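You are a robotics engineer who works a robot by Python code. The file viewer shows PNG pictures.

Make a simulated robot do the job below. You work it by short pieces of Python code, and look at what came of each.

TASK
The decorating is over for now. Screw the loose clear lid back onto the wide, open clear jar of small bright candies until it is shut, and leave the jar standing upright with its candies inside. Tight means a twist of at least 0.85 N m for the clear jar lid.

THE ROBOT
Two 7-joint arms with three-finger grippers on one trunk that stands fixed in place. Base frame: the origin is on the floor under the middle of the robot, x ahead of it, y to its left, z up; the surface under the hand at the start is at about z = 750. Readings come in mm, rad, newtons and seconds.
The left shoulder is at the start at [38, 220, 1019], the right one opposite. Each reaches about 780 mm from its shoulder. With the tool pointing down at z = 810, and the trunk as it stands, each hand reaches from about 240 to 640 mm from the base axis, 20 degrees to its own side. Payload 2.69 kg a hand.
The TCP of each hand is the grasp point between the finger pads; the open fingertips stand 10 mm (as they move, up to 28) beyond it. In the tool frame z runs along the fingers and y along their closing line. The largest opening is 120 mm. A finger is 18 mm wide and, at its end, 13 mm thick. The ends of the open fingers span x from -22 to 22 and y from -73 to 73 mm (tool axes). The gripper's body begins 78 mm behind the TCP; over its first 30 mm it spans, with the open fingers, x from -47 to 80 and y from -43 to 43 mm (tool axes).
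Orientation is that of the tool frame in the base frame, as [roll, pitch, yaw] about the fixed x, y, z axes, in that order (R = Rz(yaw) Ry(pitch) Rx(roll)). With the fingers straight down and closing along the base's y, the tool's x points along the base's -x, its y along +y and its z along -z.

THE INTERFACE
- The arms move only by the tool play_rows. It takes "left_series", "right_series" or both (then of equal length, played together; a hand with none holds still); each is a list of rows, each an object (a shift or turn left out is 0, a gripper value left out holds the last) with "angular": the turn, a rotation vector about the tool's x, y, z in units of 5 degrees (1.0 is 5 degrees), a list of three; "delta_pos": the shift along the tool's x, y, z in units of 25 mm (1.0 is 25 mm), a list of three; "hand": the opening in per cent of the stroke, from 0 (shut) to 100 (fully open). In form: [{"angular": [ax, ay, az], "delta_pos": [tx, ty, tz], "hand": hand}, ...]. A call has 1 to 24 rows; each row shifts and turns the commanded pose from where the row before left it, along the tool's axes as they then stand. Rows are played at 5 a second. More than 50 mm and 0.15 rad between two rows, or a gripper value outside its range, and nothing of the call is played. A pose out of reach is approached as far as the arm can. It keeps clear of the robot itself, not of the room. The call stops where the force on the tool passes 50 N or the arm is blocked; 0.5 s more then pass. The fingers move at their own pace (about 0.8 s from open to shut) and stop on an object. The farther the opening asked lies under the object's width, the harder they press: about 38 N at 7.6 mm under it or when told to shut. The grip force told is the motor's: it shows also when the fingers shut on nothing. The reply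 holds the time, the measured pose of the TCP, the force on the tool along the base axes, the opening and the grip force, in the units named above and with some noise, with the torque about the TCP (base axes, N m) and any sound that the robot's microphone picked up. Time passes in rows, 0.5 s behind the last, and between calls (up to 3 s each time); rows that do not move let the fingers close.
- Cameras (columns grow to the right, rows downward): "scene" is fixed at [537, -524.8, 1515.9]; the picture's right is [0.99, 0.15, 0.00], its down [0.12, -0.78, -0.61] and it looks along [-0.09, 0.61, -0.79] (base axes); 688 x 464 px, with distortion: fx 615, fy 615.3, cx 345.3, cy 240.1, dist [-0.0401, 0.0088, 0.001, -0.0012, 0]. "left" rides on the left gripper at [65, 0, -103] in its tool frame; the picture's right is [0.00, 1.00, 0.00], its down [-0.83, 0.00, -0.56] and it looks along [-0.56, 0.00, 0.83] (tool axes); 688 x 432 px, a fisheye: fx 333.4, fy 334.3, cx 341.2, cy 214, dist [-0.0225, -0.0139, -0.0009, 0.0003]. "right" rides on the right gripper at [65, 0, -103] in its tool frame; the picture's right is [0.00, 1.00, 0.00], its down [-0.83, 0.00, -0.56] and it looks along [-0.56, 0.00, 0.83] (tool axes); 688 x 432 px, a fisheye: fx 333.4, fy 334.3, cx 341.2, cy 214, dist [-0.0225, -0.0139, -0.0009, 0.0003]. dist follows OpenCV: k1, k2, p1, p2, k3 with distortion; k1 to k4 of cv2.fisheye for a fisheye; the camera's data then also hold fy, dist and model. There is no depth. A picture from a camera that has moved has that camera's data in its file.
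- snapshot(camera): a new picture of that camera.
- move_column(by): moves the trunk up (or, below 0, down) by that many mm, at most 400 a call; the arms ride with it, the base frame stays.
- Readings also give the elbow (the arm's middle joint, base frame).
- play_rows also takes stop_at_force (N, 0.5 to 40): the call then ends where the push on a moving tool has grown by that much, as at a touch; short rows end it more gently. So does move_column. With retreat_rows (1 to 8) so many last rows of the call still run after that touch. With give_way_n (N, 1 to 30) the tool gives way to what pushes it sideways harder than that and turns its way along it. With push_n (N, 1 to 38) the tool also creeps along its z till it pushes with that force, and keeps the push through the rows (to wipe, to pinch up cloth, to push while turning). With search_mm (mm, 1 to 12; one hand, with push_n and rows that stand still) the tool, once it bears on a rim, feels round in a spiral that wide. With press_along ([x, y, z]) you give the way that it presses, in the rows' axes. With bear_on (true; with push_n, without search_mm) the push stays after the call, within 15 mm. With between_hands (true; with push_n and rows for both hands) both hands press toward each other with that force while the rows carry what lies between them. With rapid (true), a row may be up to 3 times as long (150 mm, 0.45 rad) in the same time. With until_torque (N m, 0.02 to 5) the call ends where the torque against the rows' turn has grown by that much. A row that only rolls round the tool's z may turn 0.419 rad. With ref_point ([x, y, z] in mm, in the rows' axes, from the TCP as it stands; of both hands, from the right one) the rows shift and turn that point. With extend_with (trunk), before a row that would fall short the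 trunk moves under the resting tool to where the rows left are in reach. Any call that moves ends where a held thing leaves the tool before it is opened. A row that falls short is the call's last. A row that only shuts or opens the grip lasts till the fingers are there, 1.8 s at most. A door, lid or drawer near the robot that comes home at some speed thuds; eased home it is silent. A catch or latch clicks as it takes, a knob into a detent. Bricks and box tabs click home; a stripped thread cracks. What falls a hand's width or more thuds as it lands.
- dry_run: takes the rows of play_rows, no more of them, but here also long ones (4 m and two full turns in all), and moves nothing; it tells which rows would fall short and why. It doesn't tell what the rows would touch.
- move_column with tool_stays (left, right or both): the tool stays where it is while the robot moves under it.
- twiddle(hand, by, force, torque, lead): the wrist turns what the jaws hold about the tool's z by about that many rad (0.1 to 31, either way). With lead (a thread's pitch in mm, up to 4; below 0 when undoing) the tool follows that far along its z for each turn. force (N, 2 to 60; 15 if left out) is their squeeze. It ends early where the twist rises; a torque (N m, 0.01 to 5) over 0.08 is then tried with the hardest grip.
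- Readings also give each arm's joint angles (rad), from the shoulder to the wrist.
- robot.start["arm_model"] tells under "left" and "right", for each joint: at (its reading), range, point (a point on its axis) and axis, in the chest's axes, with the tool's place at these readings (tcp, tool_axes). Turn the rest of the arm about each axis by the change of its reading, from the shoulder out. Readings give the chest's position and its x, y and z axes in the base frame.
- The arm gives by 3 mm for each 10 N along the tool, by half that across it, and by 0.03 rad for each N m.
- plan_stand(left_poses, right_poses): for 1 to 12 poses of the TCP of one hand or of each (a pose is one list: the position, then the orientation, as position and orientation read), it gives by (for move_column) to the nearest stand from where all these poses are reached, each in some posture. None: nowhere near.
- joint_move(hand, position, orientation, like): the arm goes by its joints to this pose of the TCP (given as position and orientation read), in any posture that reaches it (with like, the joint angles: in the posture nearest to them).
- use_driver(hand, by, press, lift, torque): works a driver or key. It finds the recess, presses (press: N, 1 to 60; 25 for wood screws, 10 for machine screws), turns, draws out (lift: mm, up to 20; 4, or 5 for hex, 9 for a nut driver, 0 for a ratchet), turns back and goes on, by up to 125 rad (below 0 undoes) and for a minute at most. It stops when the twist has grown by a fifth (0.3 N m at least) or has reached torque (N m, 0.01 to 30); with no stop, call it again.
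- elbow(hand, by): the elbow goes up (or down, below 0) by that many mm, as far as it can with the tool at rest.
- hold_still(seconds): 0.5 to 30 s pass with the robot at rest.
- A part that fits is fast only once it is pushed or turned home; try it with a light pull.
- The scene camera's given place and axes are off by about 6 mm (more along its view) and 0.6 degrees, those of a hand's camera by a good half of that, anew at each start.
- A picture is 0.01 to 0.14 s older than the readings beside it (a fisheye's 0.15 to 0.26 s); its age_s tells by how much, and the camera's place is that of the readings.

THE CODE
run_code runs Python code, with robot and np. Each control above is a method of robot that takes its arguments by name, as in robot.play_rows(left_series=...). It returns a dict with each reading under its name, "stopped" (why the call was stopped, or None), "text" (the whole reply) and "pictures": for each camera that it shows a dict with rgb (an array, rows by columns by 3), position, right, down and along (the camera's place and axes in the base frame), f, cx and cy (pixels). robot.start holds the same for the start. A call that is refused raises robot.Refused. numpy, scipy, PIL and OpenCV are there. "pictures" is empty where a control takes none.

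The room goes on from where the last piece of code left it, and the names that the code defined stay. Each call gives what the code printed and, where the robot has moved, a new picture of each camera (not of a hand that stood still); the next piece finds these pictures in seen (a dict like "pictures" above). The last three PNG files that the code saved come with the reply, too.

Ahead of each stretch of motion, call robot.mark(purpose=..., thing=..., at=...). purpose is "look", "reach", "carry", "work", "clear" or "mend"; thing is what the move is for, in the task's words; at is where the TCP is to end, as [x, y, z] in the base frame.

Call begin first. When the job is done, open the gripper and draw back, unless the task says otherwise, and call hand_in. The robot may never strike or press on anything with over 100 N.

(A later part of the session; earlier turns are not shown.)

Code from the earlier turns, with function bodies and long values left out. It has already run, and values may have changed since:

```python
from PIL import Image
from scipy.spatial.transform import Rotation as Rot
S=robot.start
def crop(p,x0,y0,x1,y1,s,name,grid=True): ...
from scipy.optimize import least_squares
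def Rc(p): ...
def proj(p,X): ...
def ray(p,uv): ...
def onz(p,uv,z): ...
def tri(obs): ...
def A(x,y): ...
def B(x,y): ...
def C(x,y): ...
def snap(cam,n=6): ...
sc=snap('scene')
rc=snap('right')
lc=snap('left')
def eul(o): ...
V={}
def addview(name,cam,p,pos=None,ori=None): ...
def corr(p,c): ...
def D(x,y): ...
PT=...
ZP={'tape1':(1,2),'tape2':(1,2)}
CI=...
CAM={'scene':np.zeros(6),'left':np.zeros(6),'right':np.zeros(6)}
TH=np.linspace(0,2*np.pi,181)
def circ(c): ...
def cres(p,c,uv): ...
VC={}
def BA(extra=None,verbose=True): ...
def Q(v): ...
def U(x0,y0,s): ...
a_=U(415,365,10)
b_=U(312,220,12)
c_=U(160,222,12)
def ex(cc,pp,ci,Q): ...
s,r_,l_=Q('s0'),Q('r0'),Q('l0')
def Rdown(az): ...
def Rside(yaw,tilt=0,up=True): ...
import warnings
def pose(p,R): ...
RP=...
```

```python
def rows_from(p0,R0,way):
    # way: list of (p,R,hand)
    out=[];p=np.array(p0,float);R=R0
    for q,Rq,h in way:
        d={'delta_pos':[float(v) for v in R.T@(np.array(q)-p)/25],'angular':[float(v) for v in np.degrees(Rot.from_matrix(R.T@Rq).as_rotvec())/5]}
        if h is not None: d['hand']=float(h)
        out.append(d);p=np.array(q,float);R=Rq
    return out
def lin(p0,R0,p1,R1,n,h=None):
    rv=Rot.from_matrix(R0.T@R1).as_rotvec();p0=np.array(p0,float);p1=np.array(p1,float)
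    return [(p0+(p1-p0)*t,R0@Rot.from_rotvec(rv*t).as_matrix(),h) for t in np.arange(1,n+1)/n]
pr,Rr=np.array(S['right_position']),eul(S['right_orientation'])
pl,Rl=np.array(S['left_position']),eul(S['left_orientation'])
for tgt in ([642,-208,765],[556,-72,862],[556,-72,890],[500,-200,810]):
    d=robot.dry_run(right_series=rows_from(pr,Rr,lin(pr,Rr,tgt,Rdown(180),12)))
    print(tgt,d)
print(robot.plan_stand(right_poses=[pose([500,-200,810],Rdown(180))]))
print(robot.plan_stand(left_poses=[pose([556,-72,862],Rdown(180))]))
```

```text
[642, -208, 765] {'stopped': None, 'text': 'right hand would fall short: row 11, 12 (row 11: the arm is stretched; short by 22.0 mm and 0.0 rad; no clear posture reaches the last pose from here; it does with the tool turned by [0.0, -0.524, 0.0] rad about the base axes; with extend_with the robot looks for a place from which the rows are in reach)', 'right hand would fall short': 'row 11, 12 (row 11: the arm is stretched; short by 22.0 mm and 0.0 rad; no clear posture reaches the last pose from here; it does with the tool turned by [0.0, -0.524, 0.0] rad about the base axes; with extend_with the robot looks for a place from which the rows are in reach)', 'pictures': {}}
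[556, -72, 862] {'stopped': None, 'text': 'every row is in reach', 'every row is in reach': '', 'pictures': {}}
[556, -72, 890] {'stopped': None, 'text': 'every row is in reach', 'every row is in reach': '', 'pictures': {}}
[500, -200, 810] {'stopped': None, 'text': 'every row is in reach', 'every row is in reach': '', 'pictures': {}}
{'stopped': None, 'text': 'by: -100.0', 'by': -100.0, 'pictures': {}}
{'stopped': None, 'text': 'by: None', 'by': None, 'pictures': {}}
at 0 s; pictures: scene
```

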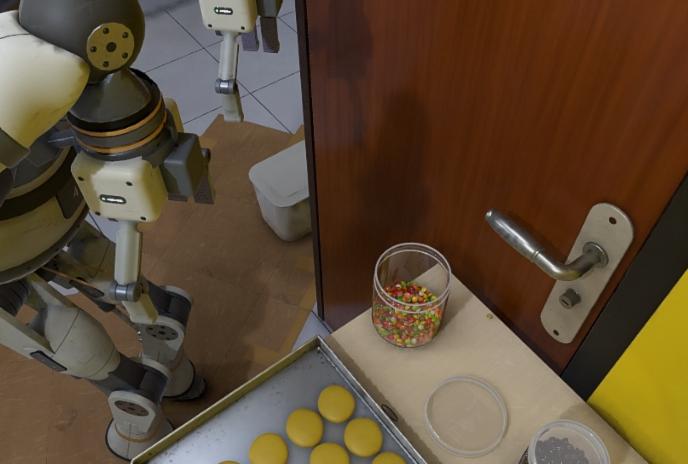

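```python
import time
t=time.time()
for z in (1100,1020,940,860,780,700,620):
    lo,hi=600,1000;by=None
    for i in range(6):
        m=(lo+hi)/2
        b=robot.plan_stand(right_poses=[pose([m,-220,z],Rside(0,0,False))])['by']
        if b is None: hi=m
        else: lo=m;by=b
    print(z,lo,by,round(time.time()-t))
def Rlean(az,lean,toward=0):
    a=np.radians(toward); ax=np.array([np.sin(a),-np.cos(a),0])
    return Rot.from_rotvec(ax*np.radians(lean)).as_matrix()@Rdown(az)
for lean in (10,12,14,16,20):
    for z in (765,890):
        d=robot.dry_run(right_series=rows_from(pr,Rr,lin(pr,Rr,[642,-208,z],Rlean(180,lean),12)))
        print(lean,z,d['text'][:130])
```

```text
1100 781.25 0.0 1
1020 806.25 -100.0 1
940 818.75 -200.0 2
860 837.5 -300.0 3
780 856.25 -300.0 3
700 862.5 -300.0 4
620 856.25 -300.0 5
10 765 right hand would fall short: row 12 (row 12: the arm is stretched; short by 7.0 mm and 0.0 rad; the last pose is in reach with the
10 890 right hand would fall short: row 12 (row 12: the arm is stretched; short by 16.0 mm and 0.0 rad; no clear posture reaches the last
12 765 every row is in reach
12 890 right hand would fall short: row 12 (row 12: the arm is stretched; short by 4.0 mm and 0.0 rad; the last pose is in reach with the
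14 765 every row is in reach
14 890 every row is in reach
16 765 every row is in reach
16 890 every row is in reach
20 765 every row is in reach
20 890 every row is in reach
at 0 s; pictures: scene
```

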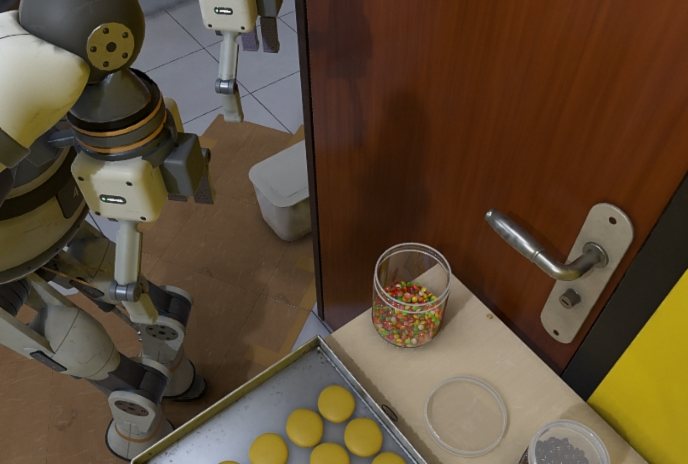

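```python
for lean in (0,2,4,5,6,7,8,9,10,11):
    d=robot.dry_run(right_series=rows_from(pr,Rr,lin(pr,Rr,[642,-208,768],Rlean(180,lean),6)))
    print(lean,d['text'][28:230])
for x in (590,600,605,610,615,620,625,630,635):
    d=robot.dry_run(right_series=rows_from(pr,Rr,lin(pr,Rr,[x,-208,768],Rlean(180,0),6)))
    print(x,d['text'][:230])
```

```text
0  row 6 (row 6: the arm is stretched; short by 60.0 mm and 0.0 rad; no clear posture reaches the last pose from here; it does with the tool turned by [0.0, -0.524, 0.0] rad about the base axes; with exte
2  row 6 (row 6: the arm is stretched; short by 50.0 mm and 0.0 rad; no clear posture reaches the last pose from here; it does with the tool turned by [0.0, -0.524, 0.0] rad about the base axes; with exte
4  row 6 (row 6: the arm is stretched; short by 40.0 mm and 0.0 rad; no clear posture reaches the last pose from here; it does with the tool turned by [0.367, -0.367, 0.017] rad about the base axes; with 
5  row 6 (row 6: the arm is stretched; short by 35.0 mm and 0.0 rad; no clear posture reaches the last pose from here; it does with the tool turned by [0.367, -0.367, 0.035] rad about the base axes; with 
6  row 6 (row 6: the arm is stretched; short by 28.0 mm and 0.0 rad; the last pose is in reach with the trunk moved by -100.0 mm; with extend_with the robot looks for a place from which the rows are in re
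7  row 6 (row 6: the arm is stretched; short by 23.0 mm and 0.0 rad; the last pose is in reach with the trunk moved by -50.0 mm; with extend_with the robot looks for a place from which the rows are in rea
8  row 6 (row 6: the arm is stretched; short by 17.0 mm and 0.0 rad; the last pose is in reach with the trunk moved by -50.0 mm; with extend_with the robot looks for a place from which the rows are in rea
9  row 6 (row 6: the arm is stretched; short by 11.0 mm and 0.0 rad; the last pose is in reach with the trunk moved by -50.0 mm; with extend_with the robot looks for a place from which the rows are in rea
10  row 6 (row 6: the arm is stretched; short by 7.0 mm and 0.0 rad; the last pose is in reach with the trunk moved by -50.0 mm; with extend_with the robot looks for a place from which the rows are in reac
11 
590 every row is in reach
600 every row is in reach
605 right hand would fall short: row 6 (row 6: the arm is stretched; short by 8.0 mm and 0.0 rad; the last pose is in reach with the trunk moved by -50.0 mm; with extend_with the robot looks for a place from which the rows are in reac
610 right hand would fall short: row 6 (row 6: the arm is stretched; short by 15.0 mm and 0.0 rad; the last pose is in reach with the trunk moved by -50.0 mm; with extend_with the robot looks for a place from which the rows are in rea
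615 right hand would fall short: row 6 (row 6: the arm is stretched; short by 22.0 mm and 0.0 rad; the last pose is in reach with the trunk moved by -50.0 mm; with extend_with the robot looks for a place from which the rows are in rea
620 right hand would fall short: row 6 (row 6: the arm is stretched; short by 29.0 mm and 0.0 rad; the last pose is in reach with the trunk moved by -100.0 mm; with extend_with the robot looks for a place from which the rows are in re
625 right hand would fall short: row 6 (row 6: the arm is stretched; short by 36.0 mm and 0.0 rad; no clear posture reaches the last pose from here; it does with the tool turned by [0.367, -0.367, 0.0] rad about the base axes; with ex
630 right hand would fall short: row 6 (row 6: the arm is stretched; short by 44.0 mm and 0.0 rad; no clear posture reaches the last pose from here; it does with the tool turned by [0.367, -0.367, 0.0] rad about the base axes; with ex
635 right hand would fall short: row 6 (row 6: the arm is stretched; short by 49.0 mm and 0.0 rad; no clear posture reaches the last pose from here; it does with the tool turned by [0.0, -0.524, 0.0] rad about the base axes; with exte
at 0 s; pictures: scene
```

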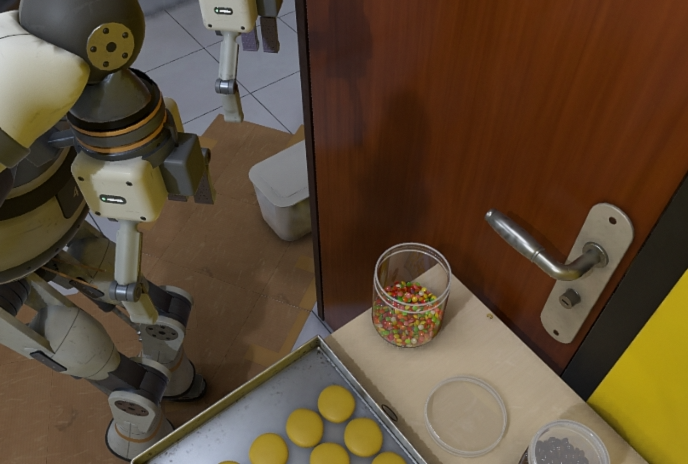

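```python
AM=S['arm_model']
def fk(h,q,st=None):
    st=st or S
    m=AM[h];Cp=np.array(st['chest position']);CR=np.array(st['chest axes']).T
    R=np.eye(3);t=np.zeros(3);pts=[];axs=[]
    for i in range(7):
        p=np.array(m['point'][i]);a=np.array(m['axis'][i]);a=a/np.linalg.norm(a)
        pts.append(R@p+t);axs.append(R@a)
        Ri=Rot.from_rotvec(a*(q[i]-m['at'][i])).as_matrix()
        t=R@(p-Ri@p)+t;R=R@Ri
    tcp=R@np.array(m['tcp'])+t;T=R@np.array(m['tool_axes']).T
    return CR@tcp+Cp,CR@T,np.array(pts)@CR.T+Cp,np.array(axs)@CR.T
def ik(h,q,p,R,st=None):
    q=np.array(q,float);rg=np.array(AM[h]['range'])
    for it in range(60):
        t,T,pts,ax=fk(h,q,st)
        e=np.r_[(p-t)/300,Rot.from_matrix(R@T.T).as_rotvec()]
        if np.linalg.norm(e)<1e-4:break
        J=np.r_[np.cross(ax,t-pts).T/300,ax.T]
        q=np.clip(q+J.T@np.linalg.solve(J@J.T+1e-3*np.eye(6),e),rg[:,0]+.02,rg[:,1]-.02)
    return q,np.linalg.norm(e)
def doord(p):
    u=(p[0]-p[1])/2**.5;n=(p[0]+p[1])/2**.5
    return np.hypot(476-n,max(0,10-u))
def sim(h,q,way,every=1,st=None):
    for i,(p,R,_) in enumerate(way):
        q,e=ik(h,q,p,R,st);pts=fk(h,q,st)[2]
        if i%every==every-1: print(np.round(p),q.round(2),'e%.3f'%e,'elb',pts[3].round(),'wr',pts[5].round(),'door',round(min(doord(x) for x in pts)))
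    return q
ql=np.array(S['left_joint angles']);qr=np.array(S['right_joint angles'])
for yaw in (-45,-30):
    w=lin(pl,Rl,[556,-72,800]-110*Rside(yaw,0,False)[:,2],Rside(yaw,0,False),16);w+=lin(w[-1][0],w[-1][1],[556,-72,800],w[-1][1],4)
    print(yaw,robot.dry_run(left_series=rows_from(pl,Rl,w))['text']);sim('left',ql,w,2)
w=lin(pr,Rr,[642,-208,770],Rlean(180,13),8);w+=lin(w[-1][0],w[-1][1],[556,-72,880],Rdown(180),4)
q=sim('right',qr,w,2)
crop(sc,40,0,300,340,4,'a.png');
```

```text
-45 every row is in reach
[ 359.   39. 1026.] [ 2.62  0.43  1.53  1.79  2.09  1.56 -1.84] e0.000 elb [ 250.  314. 1197.] wr [ 319.   57. 1242.] door 95
[376.  34. 994.] [ 2.58  0.51  1.5   2.01  1.86  1.35 -1.79] e0.000 elb [ 250.  338. 1182.] wr [ 300.   73. 1197.] door 94
[393.  29. 962.] [ 2.53  0.59  1.42  2.2   1.54  1.17 -1.69] e0.000 elb [ 252.  358. 1162.] wr [ 285.   90. 1144.] door 87
[410.  25. 929.] [ 2.43  0.65  1.32  2.34  1.1   1.05 -1.55] e0.000 elb [ 259.  373. 1133.] wr [ 276.  108. 1083.] door 75
[427.  20. 897.] [ 2.24  0.7   1.23  2.4   0.59  1.   -1.44] e0.000 elb [ 269.  386. 1085.] wr [ 275.  125. 1017.] door 61
[444.  15. 865.] [ 1.99  0.75  1.18  2.36  0.06  0.92 -1.38] e0.000 elb [ 269.  398. 1025.] wr [282. 140. 946.] door 53
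[461.  10. 832.] [ 1.72  0.77  1.22  2.2  -0.46  0.78 -1.26] e0.000 elb [258. 404. 965.] wr [298. 152. 874.] door 56
[478.   6. 800.] [ 1.45  0.74  1.34  1.94 -1.07  0.65 -0.96] e0.000 elb [242. 396. 907.] wr [322. 162. 800.] door 61
[517. -33. 800.] [ 1.48  0.58  1.37  1.75 -1.02  0.6  -0.94] e0.000 elb [269. 355. 903.] wr [361. 123. 800.] door 50
[556. -72. 800.] [ 1.49  0.41  1.41  1.52 -1.02  0.54 -0.87] e0.000 elb [288. 309. 899.] wr [400.  84. 800.] door 59
-30 every row is in reach
[ 357.   36. 1026.] [ 2.64  0.4   1.52  1.79  2.09  1.57 -1.8 ] e0.000 elb [ 249.  307. 1202.] wr [ 315.   48. 1243.] door 97
[372.  28. 994.] [ 2.62  0.45  1.48  2.    1.86  1.38 -1.7 ] e0.000 elb [ 249.  322. 1194.] wr [ 291.   55. 1197.] door 95
[387.  21. 962.] [ 2.59  0.48  1.39  2.19  1.54  1.22 -1.54] e0.000 elb [ 253.  329. 1184.] wr [ 270.   62. 1144.] door 90
[401.  13. 929.] [ 2.53  0.47  1.27  2.34  1.12  1.16 -1.31] e0.000 elb [ 266.  327. 1167.] wr [ 255.   70. 1084.] door 78
[416.   6. 897.] [ 2.39  0.44  1.14  2.41  0.63  1.24 -1.12] e0.000 elb [ 288.  319. 1132.] wr [ 247.   78. 1018.] door 56
[431.  -2. 865.] [ 2.21  0.4   0.99  2.39  0.16  1.35 -1.02] e0.000 elb [ 308.  310. 1083.] wr [246.  84. 948.] door 40
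[446.  -9. 832.] [ 2.03  0.35  0.85  2.26 -0.26  1.42 -0.96] e0.000 elb [ 319.  300. 1032.] wr [254.  90. 875.] door 39
[461. -17. 800.] [ 1.87  0.29  0.75  2.03 -0.61  1.46 -0.87] e0.000 elb [320. 285. 983.] wr [270.  93. 800.] door 48
[508. -44. 800.] [ 1.87  0.22  0.8   1.83 -0.54  1.31 -0.81] e0.000 elb [325. 262. 985.] wr [318.  66. 800.] door 61
[556. -72. 800.] [ 1.86  0.12  0.84  1.58 -0.51  1.16 -0.75] e0.000 elb [327. 235. 982.] wr [365.  38. 800.] door 79
[ 414. -221. 1002.] [ 2.76  0.74  1.11  1.68 -1.02 -1.62  0.82] e0.000 elb [ 202. -399. 1183.] wr [ 401. -220. 1223.] door 346
[ 490. -216.  925.] [ 2.54  0.65  1.05  1.52 -1.16 -1.41  0.74] e0.000 elb [ 247. -376. 1152.] wr [ 465. -216. 1144.] door 296
[ 566. -212.  848.] [ 2.3   0.49  1.03  1.21 -1.23 -1.24  0.61] e0.000 elb [ 292. -337. 1105.] wr [ 528. -212. 1065.] door 246
[ 642. -208.  770.] [ 1.98  0.2   1.09  0.51 -1.19 -1.17  0.28] e0.000 elb [ 328. -253. 1021.] wr [ 592. -208.  985.] door 195
[ 599. -140.  825.] [ 2.13  0.16  1.09  0.74 -1.16 -1.34  0.5 ] e0.000 elb [ 325. -244. 1067.] wr [ 574. -140. 1044.] door 165
[556. -72. 880.] [ 2.22  0.03  1.14  0.7  -1.06 -1.54  0.6 ] e0.000 elb [ 320. -204. 1094.] wr [ 556.  -72. 1100.] door 134
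at 0 s; pictures: scene, a.png
```

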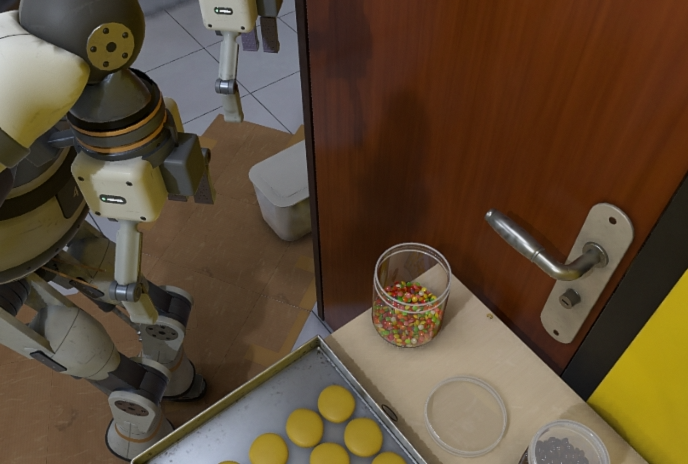

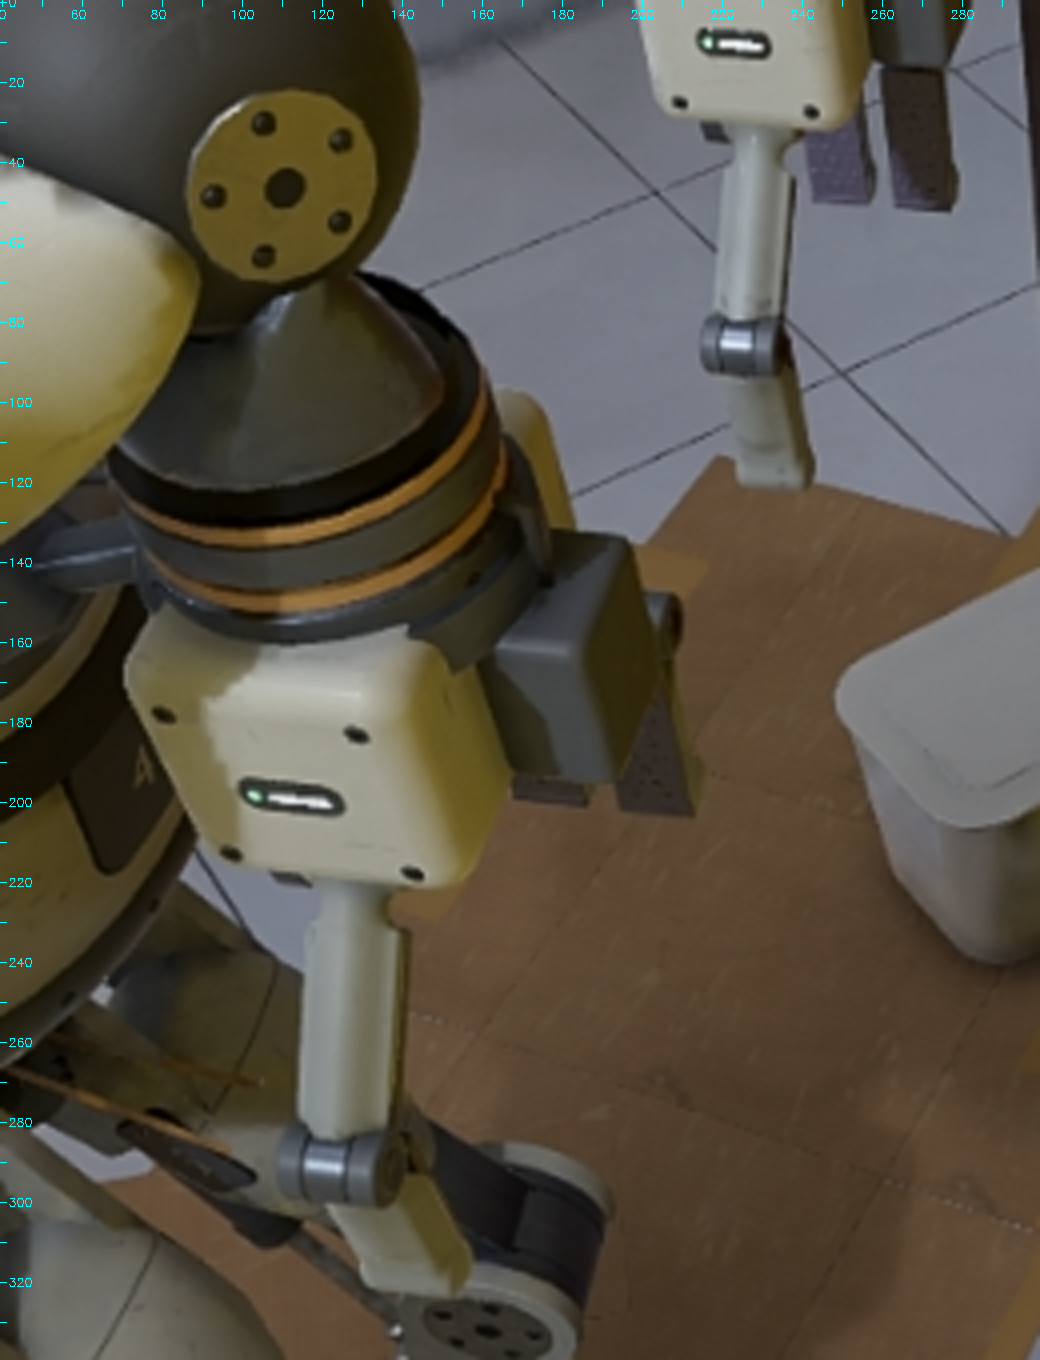

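```python
e_=U(40,0,4)
def onx(p,uv,x):
    v=ray(p,uv); return p['position']+v*((x-p['position'][0])/v[:,0])[:,None]
def ony(p,uv,y):
    v=ray(p,uv); return p['position']+v*((y-p['position'][1])/v[:,1])[:,None]
T=lambda X:((X-pr)@Rr).round(1)
print('knuckle',T(onx(s,[e_(340,1165)],337.4)),T(tri([(s,e_(282,1160)),(r_,D(200,513))])[0]))
print('tip',T(onx(s,[e_(408,1291)],337.4)))
print('box',T(ony(s,[e_(572,655),e_(610,782)],-245)),T(ony(s,[e_(622,540)],-205)))
print('wrist',T(onx(s,[e_(250,150)],337.4)), T(ony(s,[e_(420,130),e_(500,440)],-225)))
TL=lambda X:((X-pl)@Rl).round(1)
print('pads L single',TL(ony(l_,[D(362,344),D(382,420),D(283,568),D(237,486)],43.4-60)))
print('pads L a',TL(ony(l_,[D(981,278),D(964,357),D(1075,507),D(1118,410)],43.4+60)))
print('pads L b',TL(ony(l_,[D(957,394),D(939,460),D(1025,618)],43.4+60)))
print('pads R single',T(ony(r_,[D(375,362),D(393,432),D(302,580)],-224.8-60)))
print('pads R a',T(ony(r_,[D(980,300),D(963,377),D(1072,527)],-224.8+60)))
print('pads R b',T(ony(r_,[D(955,413),D(939,478),D(1020,634)],-224.8+60)))
# door edge at height
for uv in [D(648,641),D(628,300),D(613,5)]:
    v=ray(s,uv)[0];t=(674-s['position'][0]-s['position'][1])/(v[0]+v[1]);print('edge',s['position']+t*v)
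for uv in [D(1100,175),D(1370,400)]:
    v=ray(l_,uv)[0];t=(674-l_['position'][0]-l_['position'][1])/(v[0]+v[1]);print('edge',l_['position']+t*v)
```

```text
knuckle [[  0.1 -75.8 -43.3]] [  9.4 -76.6 -45. ]
tip [[  0.  -75.6   3.9]]
box [[ -46.6  -20.3 -128.9]
 [ -46.6  -20.3  -96.2]] [[ -41.2   19.7 -118.1]]
wrist [[   0.2   11.6 -203.4]] [[ -36.3   -0.4 -218. ]
 [ -34.2   -0.3 -158.1]]
pads L single [[ 14.9 -60.   -0.5]
 [ -2.5 -60.   -0.3]
 [  0.2 -60.  -45.5]
 [ 17.4 -60.  -47. ]]
pads L a [[ 24.1  60.    9.8]
 [  6.1  60.   10.3]
 [  8.   60.  -40.4]
 [ 26.   59.9 -41.5]]
pads L b [[ -2.6  60.    9.6]
 [-20.6  60.   10.4]
 [-16.7  60.  -40.8]]
pads R single [[ 10.2 -60.   -0.4]
 [ -6.3 -60.   -0.3]
 [ -4.3 -60.  -44.8]]
pads R a [[ 18.8  60.   10.8]
 [  0.6  60.   11. ]
 [  3.6  60.  -40.7]]
pads R b [[ -8.3  60.   10.7]
 [-26.   60.   10.2]
 [-22.   60.  -40.7]]
edge [344.847 329.153  10.392]
edge [348.241 325.759 670.402]
edge [352.135 321.865 988.084]
edge [336.679 337.321 758.191]
edge [ 349.961  324.039 1034.794]
at 0 s; pictures: none, as the robot has not moved
```

```python
def gam(p,g=.6):
    q=dict(p);q['rgb']=(255*(p['rgb']/255.)**g).astype(np.uint8);return q
i1=crop(gam(lc),70,155,210,300,5,'a.png');i2=crop(gam(lc),455,125,615,320,5,'a.png')
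i1=np.vstack([i1,np.zeros((i2.shape[0]-i1.shape[0],i1.shape[1],3),np.uint8)]);Image.fromarray(np.hstack([i1,i2])).save('a.png')
i1=crop(gam(rc),70,155,210,300,5,'b.png');i2=crop(gam(rc),455,125,688,320,5,'b.png')
i1=np.vstack([i1,np.zeros((i2.shape[0]-i1.shape[0],i1.shape[1],3),np.uint8)]);Image.fromarray(np.hstack([i1,i2])).save('b.png')
crop(gam(sc),195,0,295,130,8,'c.png');
```

```text
at 0 s; pictures: a.png, b.png, c.png
```

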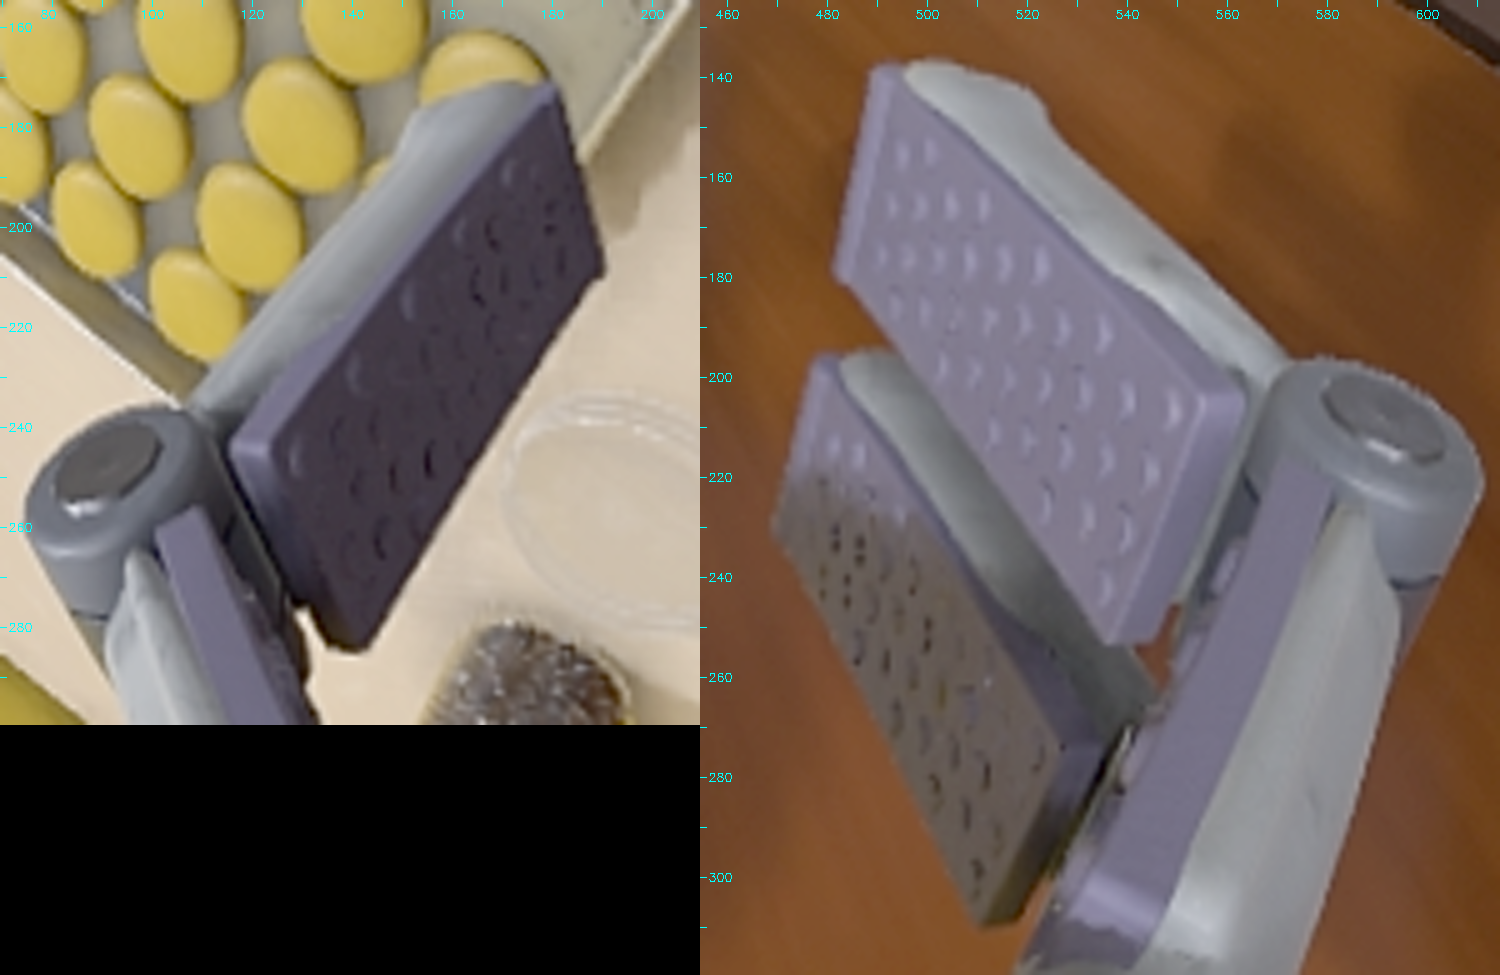

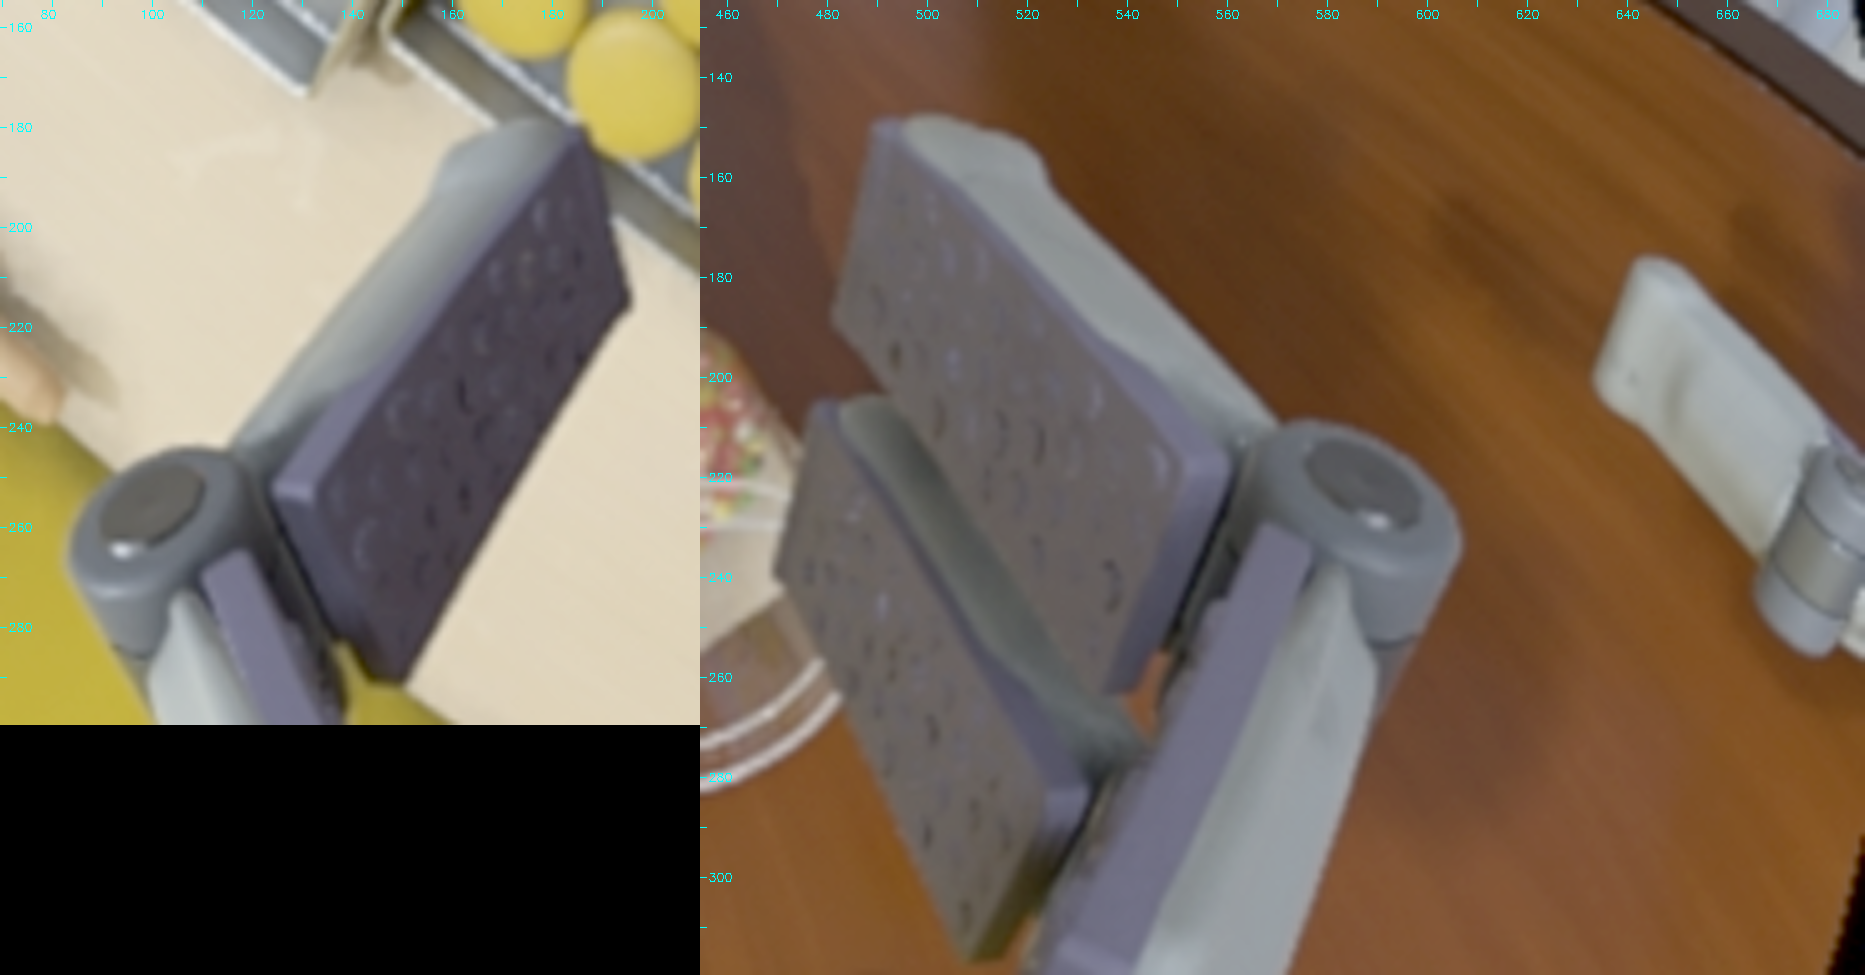

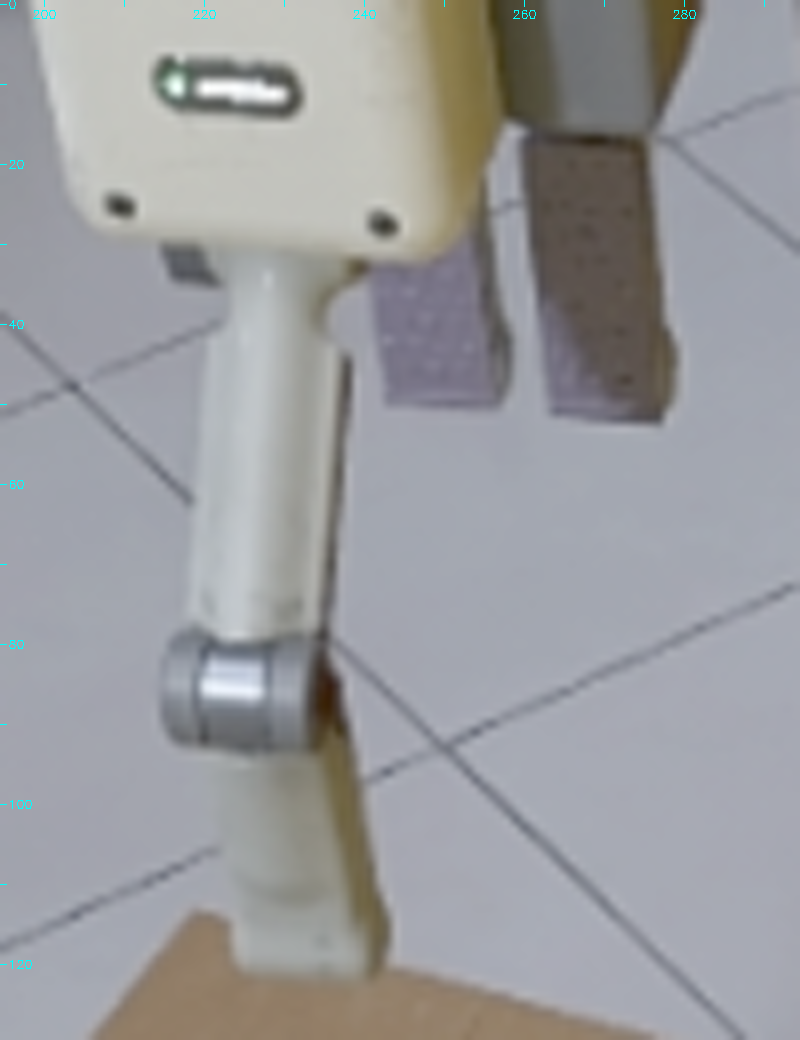

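```python
f1=U(70,155,5);f2=lambda x,y:U(455,125,5)(x-700,y)
FO={'left':[f1(555,84),f1(606,272),f1(268,452),f1(366,650),f2(871,64),f2(833,272),f2(812,355),f2(770,528),f2(1198,400),f2(1106,645),f2(1062,745),f2(980,926)],
'right':[f1(586,126),f1(633,308),f1(310,490),f1(405,686),f2(873,120),f2(831,318),f2(812,403),f2(772,574),f2(1185,460),None,f2(1048,795),f2(968,962)]}
def fmodel(zs=10,zr=-40,w=9,y=60,zp=10):
    return np.array([[w,-y,zs],[-w,-y,zs],[w,-y,zr+zs-zp],[-w,-y,zr+zs-zp],[13+w,y,zp],[13-w,y,zp],[-13+w,y,zp],[-13-w,y,zp],[13+w,y,zr],[13-w,y,zr],[-13+w,y,zr],[-13-w,y,zr]])
for free in (0,1):
  for h,v in (('left','l0'),('right','r0')):
    def res(x):
        q=corr(V[v]['p'],x[:6]);M=fmodel(x[8] if free else 10,x[6],x[7])@V[v]['R'].T+V[v]['pos']
        u=proj(q,M);return np.r_[np.concatenate([u[i]-o for i,o in enumerate(FO[h]) if o is not None]),(x[8]-10)*1e-3]
    o=least_squares(res,np.r_[np.zeros(6),-40,9,10])
    q=corr(V[v]['p'],o.x[:6])
    print(free,h,o.x[:3],np.degrees(o.x[3:6]),o.x[6:],'rms',np.sqrt(np.mean(o.fun**2)),'campos',(q['position']-V[v]['pos'])@V[v]['R'])
```

```text
0 left [0.758 4.231 5.518] [-0.665 -1.003 -0.322] [-37.317   8.521  10.   ] rms 1.038317338827165 campos [  60.115    1.498 -101.266]
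0 right [ 1.007 -1.612  1.683] [-1.508 -0.676 -0.308] [-37.337   8.419  10.   ] rms 0.856524338722065 campos [  63.211    0.78  -102.841]
1 left [0.868 4.032 5.722] [-0.627 -1.001 -0.428] [-37.256   8.52   10.405] rms 1.0350542514001428 campos [  60.166    1.608 -100.986]
1 right [ 1.102 -1.776  1.841] [-1.476 -0.67  -0.391] [-37.295   8.421  10.314] rms 0.854230151171586 campos [  63.259    0.875 -102.619]
at 0 s; pictures: none, as the robot has not moved
```

```python
JAR=np.array([556.5,-72.3]);TZ=751.
def handpts(op=120):
    P=[]
    for sy,xs in ((1,(-24,0,24)),(-1,(-11,11))):
        for x in xs:
            for y,z in ((op/2,10),(op/2+13,10),(op/2,-38),(op/2+24,-45)): P.append([x,sy*y,z])
    for x in (-47,0,80):
        for y in (-43,0,43):
            for z in (-78,-108,-140): P.append([x,y,z])
    return np.array(P,float)
def clear(X):
    u=(X[:,0]-X[:,1])/2**.5;n=(X[:,0]+X[:,1])/2**.5;z=X[:,2];m=lambda a:np.maximum(a,0)
    def box(u0,u1,n0,n1,z0,z1): return np.sqrt(m(np.maximum(u0-u,u-u1))**2+m(np.maximum(n0-n,n-n1))**2+m(np.maximum(z0-z,z-z1))**2).min().round()
    cyl=lambda c,r,top:np.hypot(m(np.hypot(X[:,0]-c[0],X[:,1]-c[1])-r),m(z-top)).min().round()
    return dict(table=float(box(401,1000,-900,447,715,TZ)),tray=float(box(404,685,-140,222,750,778)),door=float(box(10,700,476,520,0,2000)),handle=float(box(472,610,411,476,942,967)),jar=float(cyl(JAR,51,865)),dark=float(cyl([742,-280],44,857)))
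Rs=Rside(-38,0,False);pre=np.r_[JAR,797]-90*Rs[:,2]
rg=np.array(AM['left']['range']);sols=[]
rng=np.random.default_rng(0)
for i in range(300):
    q,e=ik('left',rng.uniform(rg[:,0],rg[:,1]),pre,Rs)
    if e<1e-3:
        path=[fk('left',ql+(q-ql)*t) for t in np.linspace(0,1,21)]
        dd=min(doord(x) for f in path for x in f[2])
        sols.append((dd,q,path))
sols.sort(key=lambda s:-s[0])
for dd,q,path in sols[:60:2]:
    print(round(dd),q.round(2),'dq',np.abs(q-ql).max().round(2),'elb',path[-1][2][3].round(),clear(np.vstack([handpts()@f[1].T+f[0] for f in path])))
```

```text
101 [ 2.21 -0.38  0.06  1.92 -0.28  1.67  0.02] dq 2.55 elb [ 304.  110. 1067.] {'table': 44.0, 'tray': 49.0, 'door': 0.0, 'handle': 77.0, 'jar': 0.0, 'dark': 267.0}
101 [ 2.21 -0.38  0.06  1.92 -0.28  1.67  0.02] dq 2.55 elb [ 304.  110. 1067.] {'table': 44.0, 'tray': 49.0, 'door': 0.0, 'handle': 77.0, 'jar': 0.0, 'dark': 267.0}
101 [ 2.21 -0.38  0.06  1.92 -0.28  1.67  0.02] dq 2.55 elb [ 304.  110. 1067.] {'table': 44.0, 'tray': 49.0, 'door': 0.0, 'handle': 77.0, 'jar': 0.0, 'dark': 267.0}
101 [ 2.21 -0.38  0.06  1.92 -0.28  1.67  0.02] dq 2.55 elb [ 304.  110. 1067.] {'table': 44.0, 'tray': 49.0, 'door': 0.0, 'handle': 77.0, 'jar': 0.0, 'dark': 267.0}
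101 [ 2.21 -0.38  0.06  1.92 -0.28  1.67  0.02] dq 2.55 elb [ 304.  110. 1067.] {'table': 44.0, 'tray': 49.0, 'door': 0.0, 'handle': 77.0, 'jar': 0.0, 'dark': 267.0}
101 [ 2.21 -0.38  0.06  1.92 -0.28  1.67  0.02] dq 2.55 elb [ 304.  110. 1067.] {'table': 44.0, 'tray': 49.0, 'door': 0.0, 'handle': 77.0, 'jar': 0.0, 'dark': 267.0}
101 [ 2.21 -0.38  0.06  1.92 -0.28  1.67  0.02] dq 2.55 elb [ 304.  110. 1067.] {'table': 44.0, 'tray': 49.0, 'door': 0.0, 'handle': 77.0, 'jar': 0.0, 'dark': 267.0}
100 [ 2.2  -0.3   0.12  1.92 -0.34  1.64 -0.07] dq 2.61 elb [ 312.  130. 1067.] {'table': 44.0, 'tray': 49.0, 'door': 0.0, 'handle': 73.0, 'jar': 0.0, 'dark': 265.0}
98 [ 2.18 -0.21  0.19  1.92  2.73 -1.61  2.98] dq 4.82 elb [ 319.  154. 1065.] {'table': 5.0, 'tray': 10.0, 'door': 67.0, 'handle': 142.0, 'jar': 0.0, 'dark': 225.0}
98 [ 2.18 -0.21  0.19  1.92  2.73 -1.61  2.98] dq 4.82 elb [ 319.  154. 1065.] {'table': 5.0, 'tray': 10.0, 'door': 67.0, 'handle': 142.0, 'jar': 0.0, 'dark': 225.0}
98 [ 2.18 -0.21  0.19  1.92  2.73 -1.61  2.98] dq 4.82 elb [ 319.  154. 1065.] {'table': 5.0, 'tray': 10.0, 'door': 67.0, 'handle': 142.0, 'jar': 0.0, 'dark': 225.0}
98 [ 2.18 -0.2   0.2   1.92  2.73 -1.6   2.97] dq 4.81 elb [ 320.  157. 1065.] {'table': 4.0, 'tray': 9.0, 'door': 67.0, 'handle': 141.0, 'jar': 0.0, 'dark': 224.0}
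96 [ 2.17 -0.14  0.25  1.92 -0.46  1.57 -0.23] dq 2.73 elb [ 323.  173. 1062.] {'table': 44.0, 'tray': 49.0, 'door': 0.0, 'handle': 67.0, 'jar': 0.0, 'dark': 263.0}
90 [ 2.13 -0.03  0.33  1.92 -0.53  1.52 -0.34] dq 2.8 elb [ 328.  202. 1054.] {'table': 44.0, 'tray': 49.0, 'door': 0.0, 'handle': 65.0, 'jar': 0.0, 'dark': 262.0}
84 [ 2.11  0.03  0.38  1.92  2.57 -1.48  2.75] dq 4.59 elb [ 329.  217. 1048.] {'table': 2.0, 'tray': 4.0, 'door': 67.0, 'handle': 122.0, 'jar': 0.0, 'dark': 223.0}
76 [ 2.09  0.09  0.43  1.92 -0.61  1.44 -0.45] dq 2.88 elb [ 329.  233. 1041.] {'table': 44.0, 'tray': 49.0, 'door': 0.0, 'handle': 64.0, 'jar': 0.0, 'dark': 262.0}
68 [ 2.06  0.14  0.47  1.92  2.5  -1.41  2.64] dq 4.48 elb [ 328.  246. 1035.] {'table': 5.0, 'tray': 3.0, 'door': 67.0, 'handle': 115.0, 'jar': 0.0, 'dark': 226.0}
59 [ 2.03  0.2   0.54  1.92  2.47 -1.36  2.58] dq 4.42 elb [ 327.  263. 1025.] {'table': 8.0, 'tray': 5.0, 'door': 67.0, 'handle': 112.0, 'jar': 0.0, 'dark': 228.0}
56 [ 2.02  0.22  0.56  1.92 -0.68  1.35 -0.58] dq 2.95 elb [ 326.  268. 1022.] {'table': 44.0, 'tray': 49.0, 'door': 0.0, 'handle': 64.0, 'jar': 0.0, 'dark': 262.0}
50 [ 1.99  0.26  0.6   1.92  2.44 -1.32  2.52] dq 4.36 elb [ 324.  278. 1015.] {'table': 13.0, 'tray': 7.0, 'door': 67.0, 'handle': 110.0, 'jar': 0.0, 'dark': 230.0}
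47 [ 0.51  0.28  2.51  1.92  0.17  0.31 -2.98] dq 2.14 elb [106. 285. 743.] {'table': 36.0, 'tray': 42.0, 'door': 67.0, 'handle': 108.0, 'jar': 0.0, 'dark': 223.0}
46 [ 0.52  0.29  2.51  1.92  0.15  0.3  -2.95] dq 2.14 elb [107. 286. 743.] {'table': 36.0, 'tray': 43.0, 'door': 67.0, 'handle': 107.0, 'jar': 0.0, 'dark': 224.0}
44 [ 0.56  0.34  2.45  1.92 -0.02  0.3  -2.74] dq 2.29 elb [116. 299. 749.] {'table': 34.0, 'tray': 45.0, 'door': 66.0, 'handle': 104.0, 'jar': 0.0, 'dark': 230.0}
44 [ 0.56  0.34  2.44  1.92 -0.04  0.3  -2.71] dq 2.31 elb [117. 300. 750.] {'table': 34.0, 'tray': 45.0, 'door': 65.0, 'handle': 103.0, 'jar': 0.0, 'dark': 231.0}
43 [ 0.58  0.36  2.42  1.92 -0.1   0.3  -2.62] dq 2.37 elb [121. 305. 752.] {'table': 33.0, 'tray': 47.0, 'door': 64.0, 'handle': 102.0, 'jar': 0.0, 'dark': 234.0}
40 [ 0.63  0.4   2.35  1.92 -0.27  0.31 -2.41] dq 2.54 elb [131. 316. 759.] {'table': 33.0, 'tray': 49.0, 'door': 56.0, 'handle': 93.0, 'jar': 0.0, 'dark': 236.0}
40 [ 0.64  0.41  2.34  1.92  2.84 -0.32  0.77] dq 2.62 elb [133. 318. 761.] {'table': 44.0, 'tray': 49.0, 'door': 67.0, 'handle': 95.0, 'jar': 22.0, 'dark': 285.0}
40 [ 0.64  0.41  2.34  1.92  2.84 -0.32  0.77] dq 2.62 elb [133. 318. 761.] {'table': 44.0, 'tray': 49.0, 'door': 67.0, 'handle': 95.0, 'jar': 22.0, 'dark': 285.0}
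40 [ 0.64  0.41  2.34  1.92  2.84 -0.32  0.77] dq 2.62 elb [133. 318. 761.] {'table': 44.0, 'tray': 49.0, 'door': 67.0, 'handle': 95.0, 'jar': 22.0, 'dark': 285.0}
40 [ 0.64  0.41  2.34  1.92  2.84 -0.32  0.77] dq 2.62 elb [133. 318. 761.] {'table': 44.0, 'tray': 49.0, 'door': 67.0, 'handle': 95.0, 'jar': 22.0, 'dark': 285.0}
at 0 s; pictures: none, as the robot has not moved
```

```python
from scipy.interpolate import BPoly
from scipy.spatial.transform import Slerp
def ease(n):
    t=np.arange(1,n+1)/n; return .35*t+.65*(.5-.5*np.cos(np.pi*t))
def bez(ctrl,R0,R1,n,h=None):
    c=np.array(ctrl,float);b=BPoly(c[:,None,:],[0,1]);tt=np.linspace(0,1,200)
    L=np.r_[0,np.cumsum(np.linalg.norm(np.diff(b(tt),axis=0),axis=1))]+tt*1e-6
    rv=Rot.from_matrix(R0.T@R1).as_rotvec()
    return [(b(np.interp(s*L[-1],L,tt)),R0@Rot.from_rotvec(rv*s).as_matrix(),h) for s in ease(n)]
CMD={'left':(pl.copy(),Rl.copy()),'right':(pr.copy(),Rr.copy())}
LOG=[]
def check(h,w,op=120):
    rows=rows_from(*CMD[h],w)
    print(h,len(rows),'max step',max(np.linalg.norm(r['delta_pos'])*25 for r in rows).round(1),max(np.radians(np.linalg.norm(r['angular'])*5) for r in rows).round(3),clear(np.vstack([handpts(op)@R.T+p for p,R,_ in w])),robot.dry_run(**{h+'_series':rows})['text'])
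def play(left=None,right=None,**kw):
    global last
    a={}
    if left: a['left_series']=rows_from(*CMD['left'],left)
    if right: a['right_series']=rows_from(*CMD['right'],right)
    last=robot.play_rows(**a,**kw);LOG.append(last)
    for h,w in (('left',left),('right',right)):
        if w:
            CMD[h]=(np.array(w[-1][0],float),w[-1][1])
            print(h,'off cmd',np.array(last[h+'_position'])-CMD[h][0],np.degrees(Rot.from_matrix(eul(last[h+'_orientation'])@CMD[h][1].T).as_rotvec()))
    print(last['text']);return last
w1=bez([pr,[500,-220,1010],[638,-210,950],[638,-208,850]],Rr,Rlean(180,14),14)
check('right',w1);q=sim('right',qr,w1,2)
```

```text
right 14 max step 38.7 0.024 {'table': 83.0, 'tray': 65.0, 'door': 102.0, 'handle': 44.0, 'jar': 30.0, 'dark': 47.0} every row is in reach
[ 367. -224. 1067.] [ 2.9   0.75  1.16  1.65 -0.88 -1.8   0.84] e0.000 elb [ 176. -401. 1204.] wr [ 363. -224. 1287.] door 377
[ 418. -222. 1045.] [ 2.8   0.69  1.14  1.53 -0.97 -1.72  0.76] e0.000 elb [ 202. -385. 1197.] wr [ 406. -222. 1265.] door 343
[ 483. -219. 1014.] [ 2.66  0.59  1.11  1.34 -1.05 -1.63  0.65] e0.000 elb [ 237. -360. 1182.] wr [ 461. -219. 1233.] door 301
[ 550. -215.  975.] [ 2.5   0.45  1.1   1.07 -1.11 -1.53  0.51] e0.000 elb [ 274. -326. 1156.] wr [ 518. -215. 1193.] door 256
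[ 605. -212.  930.] [ 2.33  0.31  1.1   0.77 -1.14 -1.44  0.38] e0.000 elb [ 305. -287. 1119.] wr [ 563. -211. 1146.] door 220
[ 633. -209.  882.] [ 2.2   0.23  1.09  0.6  -1.15 -1.35  0.31] e0.000 elb [ 320. -264. 1085.] wr [ 584. -209. 1097.] door 202
[ 638. -208.  850.] [ 2.15  0.25  1.08  0.65 -1.17 -1.26  0.34] e0.000 elb [ 321. -269. 1071.] wr [ 585. -208. 1064.] door 200
at 0 s; pictures: scene
```

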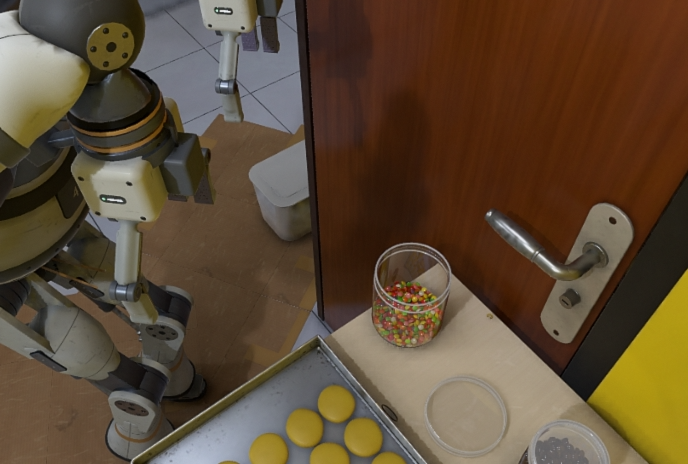

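```python
robot.mark(purpose='reach',thing='clear lid',at=[638,-208,850])
w1=[(p,R,95) for p,R,_ in w1]
r=play(right=w1)
```

```text
right off cmd [-0.2 -0.9 -0.3] [-0.089  0.077  0.127]
time_s: 3.4
left_position: [342.1, 43.5, 1059.0]
left_orientation: [3.142, 0.0, 3.14]
left_contact_force: [-0.8, 0.3, 0.5]
left_torque: [0.0, 0.01, -0.01]
left_gripper_width: 119.9
left_finger_force: 0.0
left_joint angles: [2.656, 0.332, 1.543, 1.569, 2.271, 1.77, -1.841]
left_elbow: [246.8, 286.9, 1207.6]
right_position: [637.8, -208.9, 849.7]
right_orientation: [-3.14, 0.243, -3.139]
right_contact_force: [-0.4, 0.6, -0.3]
right_torque: [-0.03, -0.06, -0.01]
right_gripper_width: 113.9
right_finger_force: 0.1
right_joint angles: [2.145, 0.257, 1.093, 0.648, -1.187, -1.267, 0.333]
right_elbow: [320.7, -269.0, 1070.4]
right joints allow a turn about the tool's z of: [2.618, -3.316]
trunk travel left (down, up): [-385.0, 52.0]
chest position: [18.8, -0.6, 1026.3]
chest axes: [[0.9378, 0.0, -0.3473], [0.0, 1.0, 0.0], [0.3473, 0.0, 0.9378]]
at 3 s; pictures: scene, right
```

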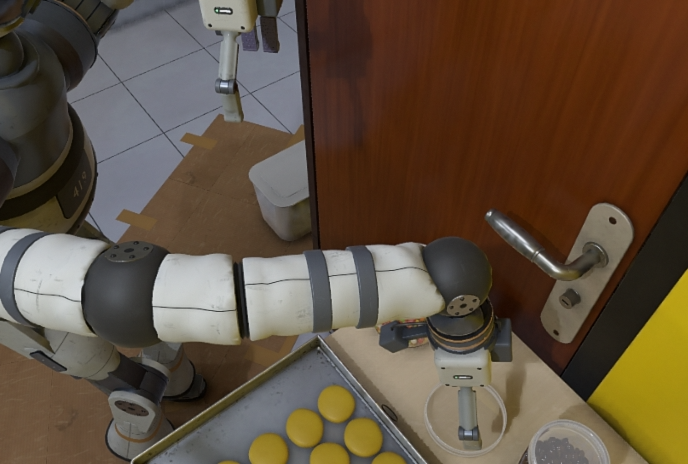

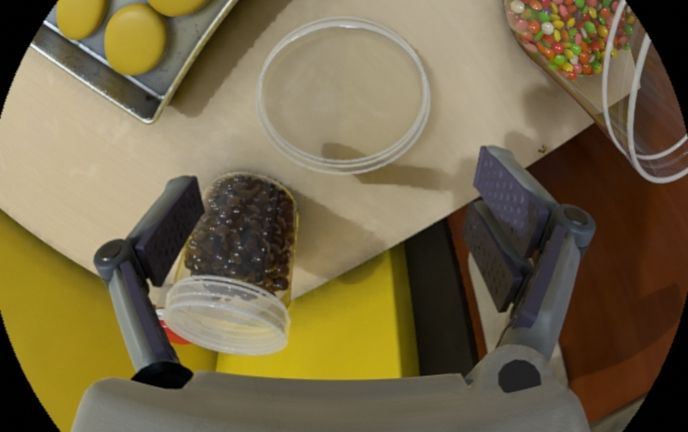

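```python
def grab(name,cam,n=4):
    p=snap(cam,n)
    if cam=='scene': addview(name,cam,p)
    else: addview(name,cam,p,last[cam+'_position'],last[cam+'_orientation'])
    return p
r1=grab('r1','right');s1=grab('s1','scene');l1=snap('left')
print((r1['position']-V['r1']['pos'])@V['r1']['R'],(rc['position']-V['r0']['pos'])@V['r0']['R'])
def enh(p,lo=90,hi=210):
    q=dict(p);q['rgb']=np.clip((p['rgb'].astype(float)-lo)*255/(hi-lo),0,255).astype(np.uint8);return q
crop(enh(r1),245,5,445,190,6,'a.png');crop(r1,455,0,688,320,4,'b.png');crop(l1,100,160,350,380,4,'c.png');
```

```text
[  64.01     0.763 -101.279] [  62.805   -0.225 -105.137]
at 3 s; pictures: a.png, b.png, c.png
```

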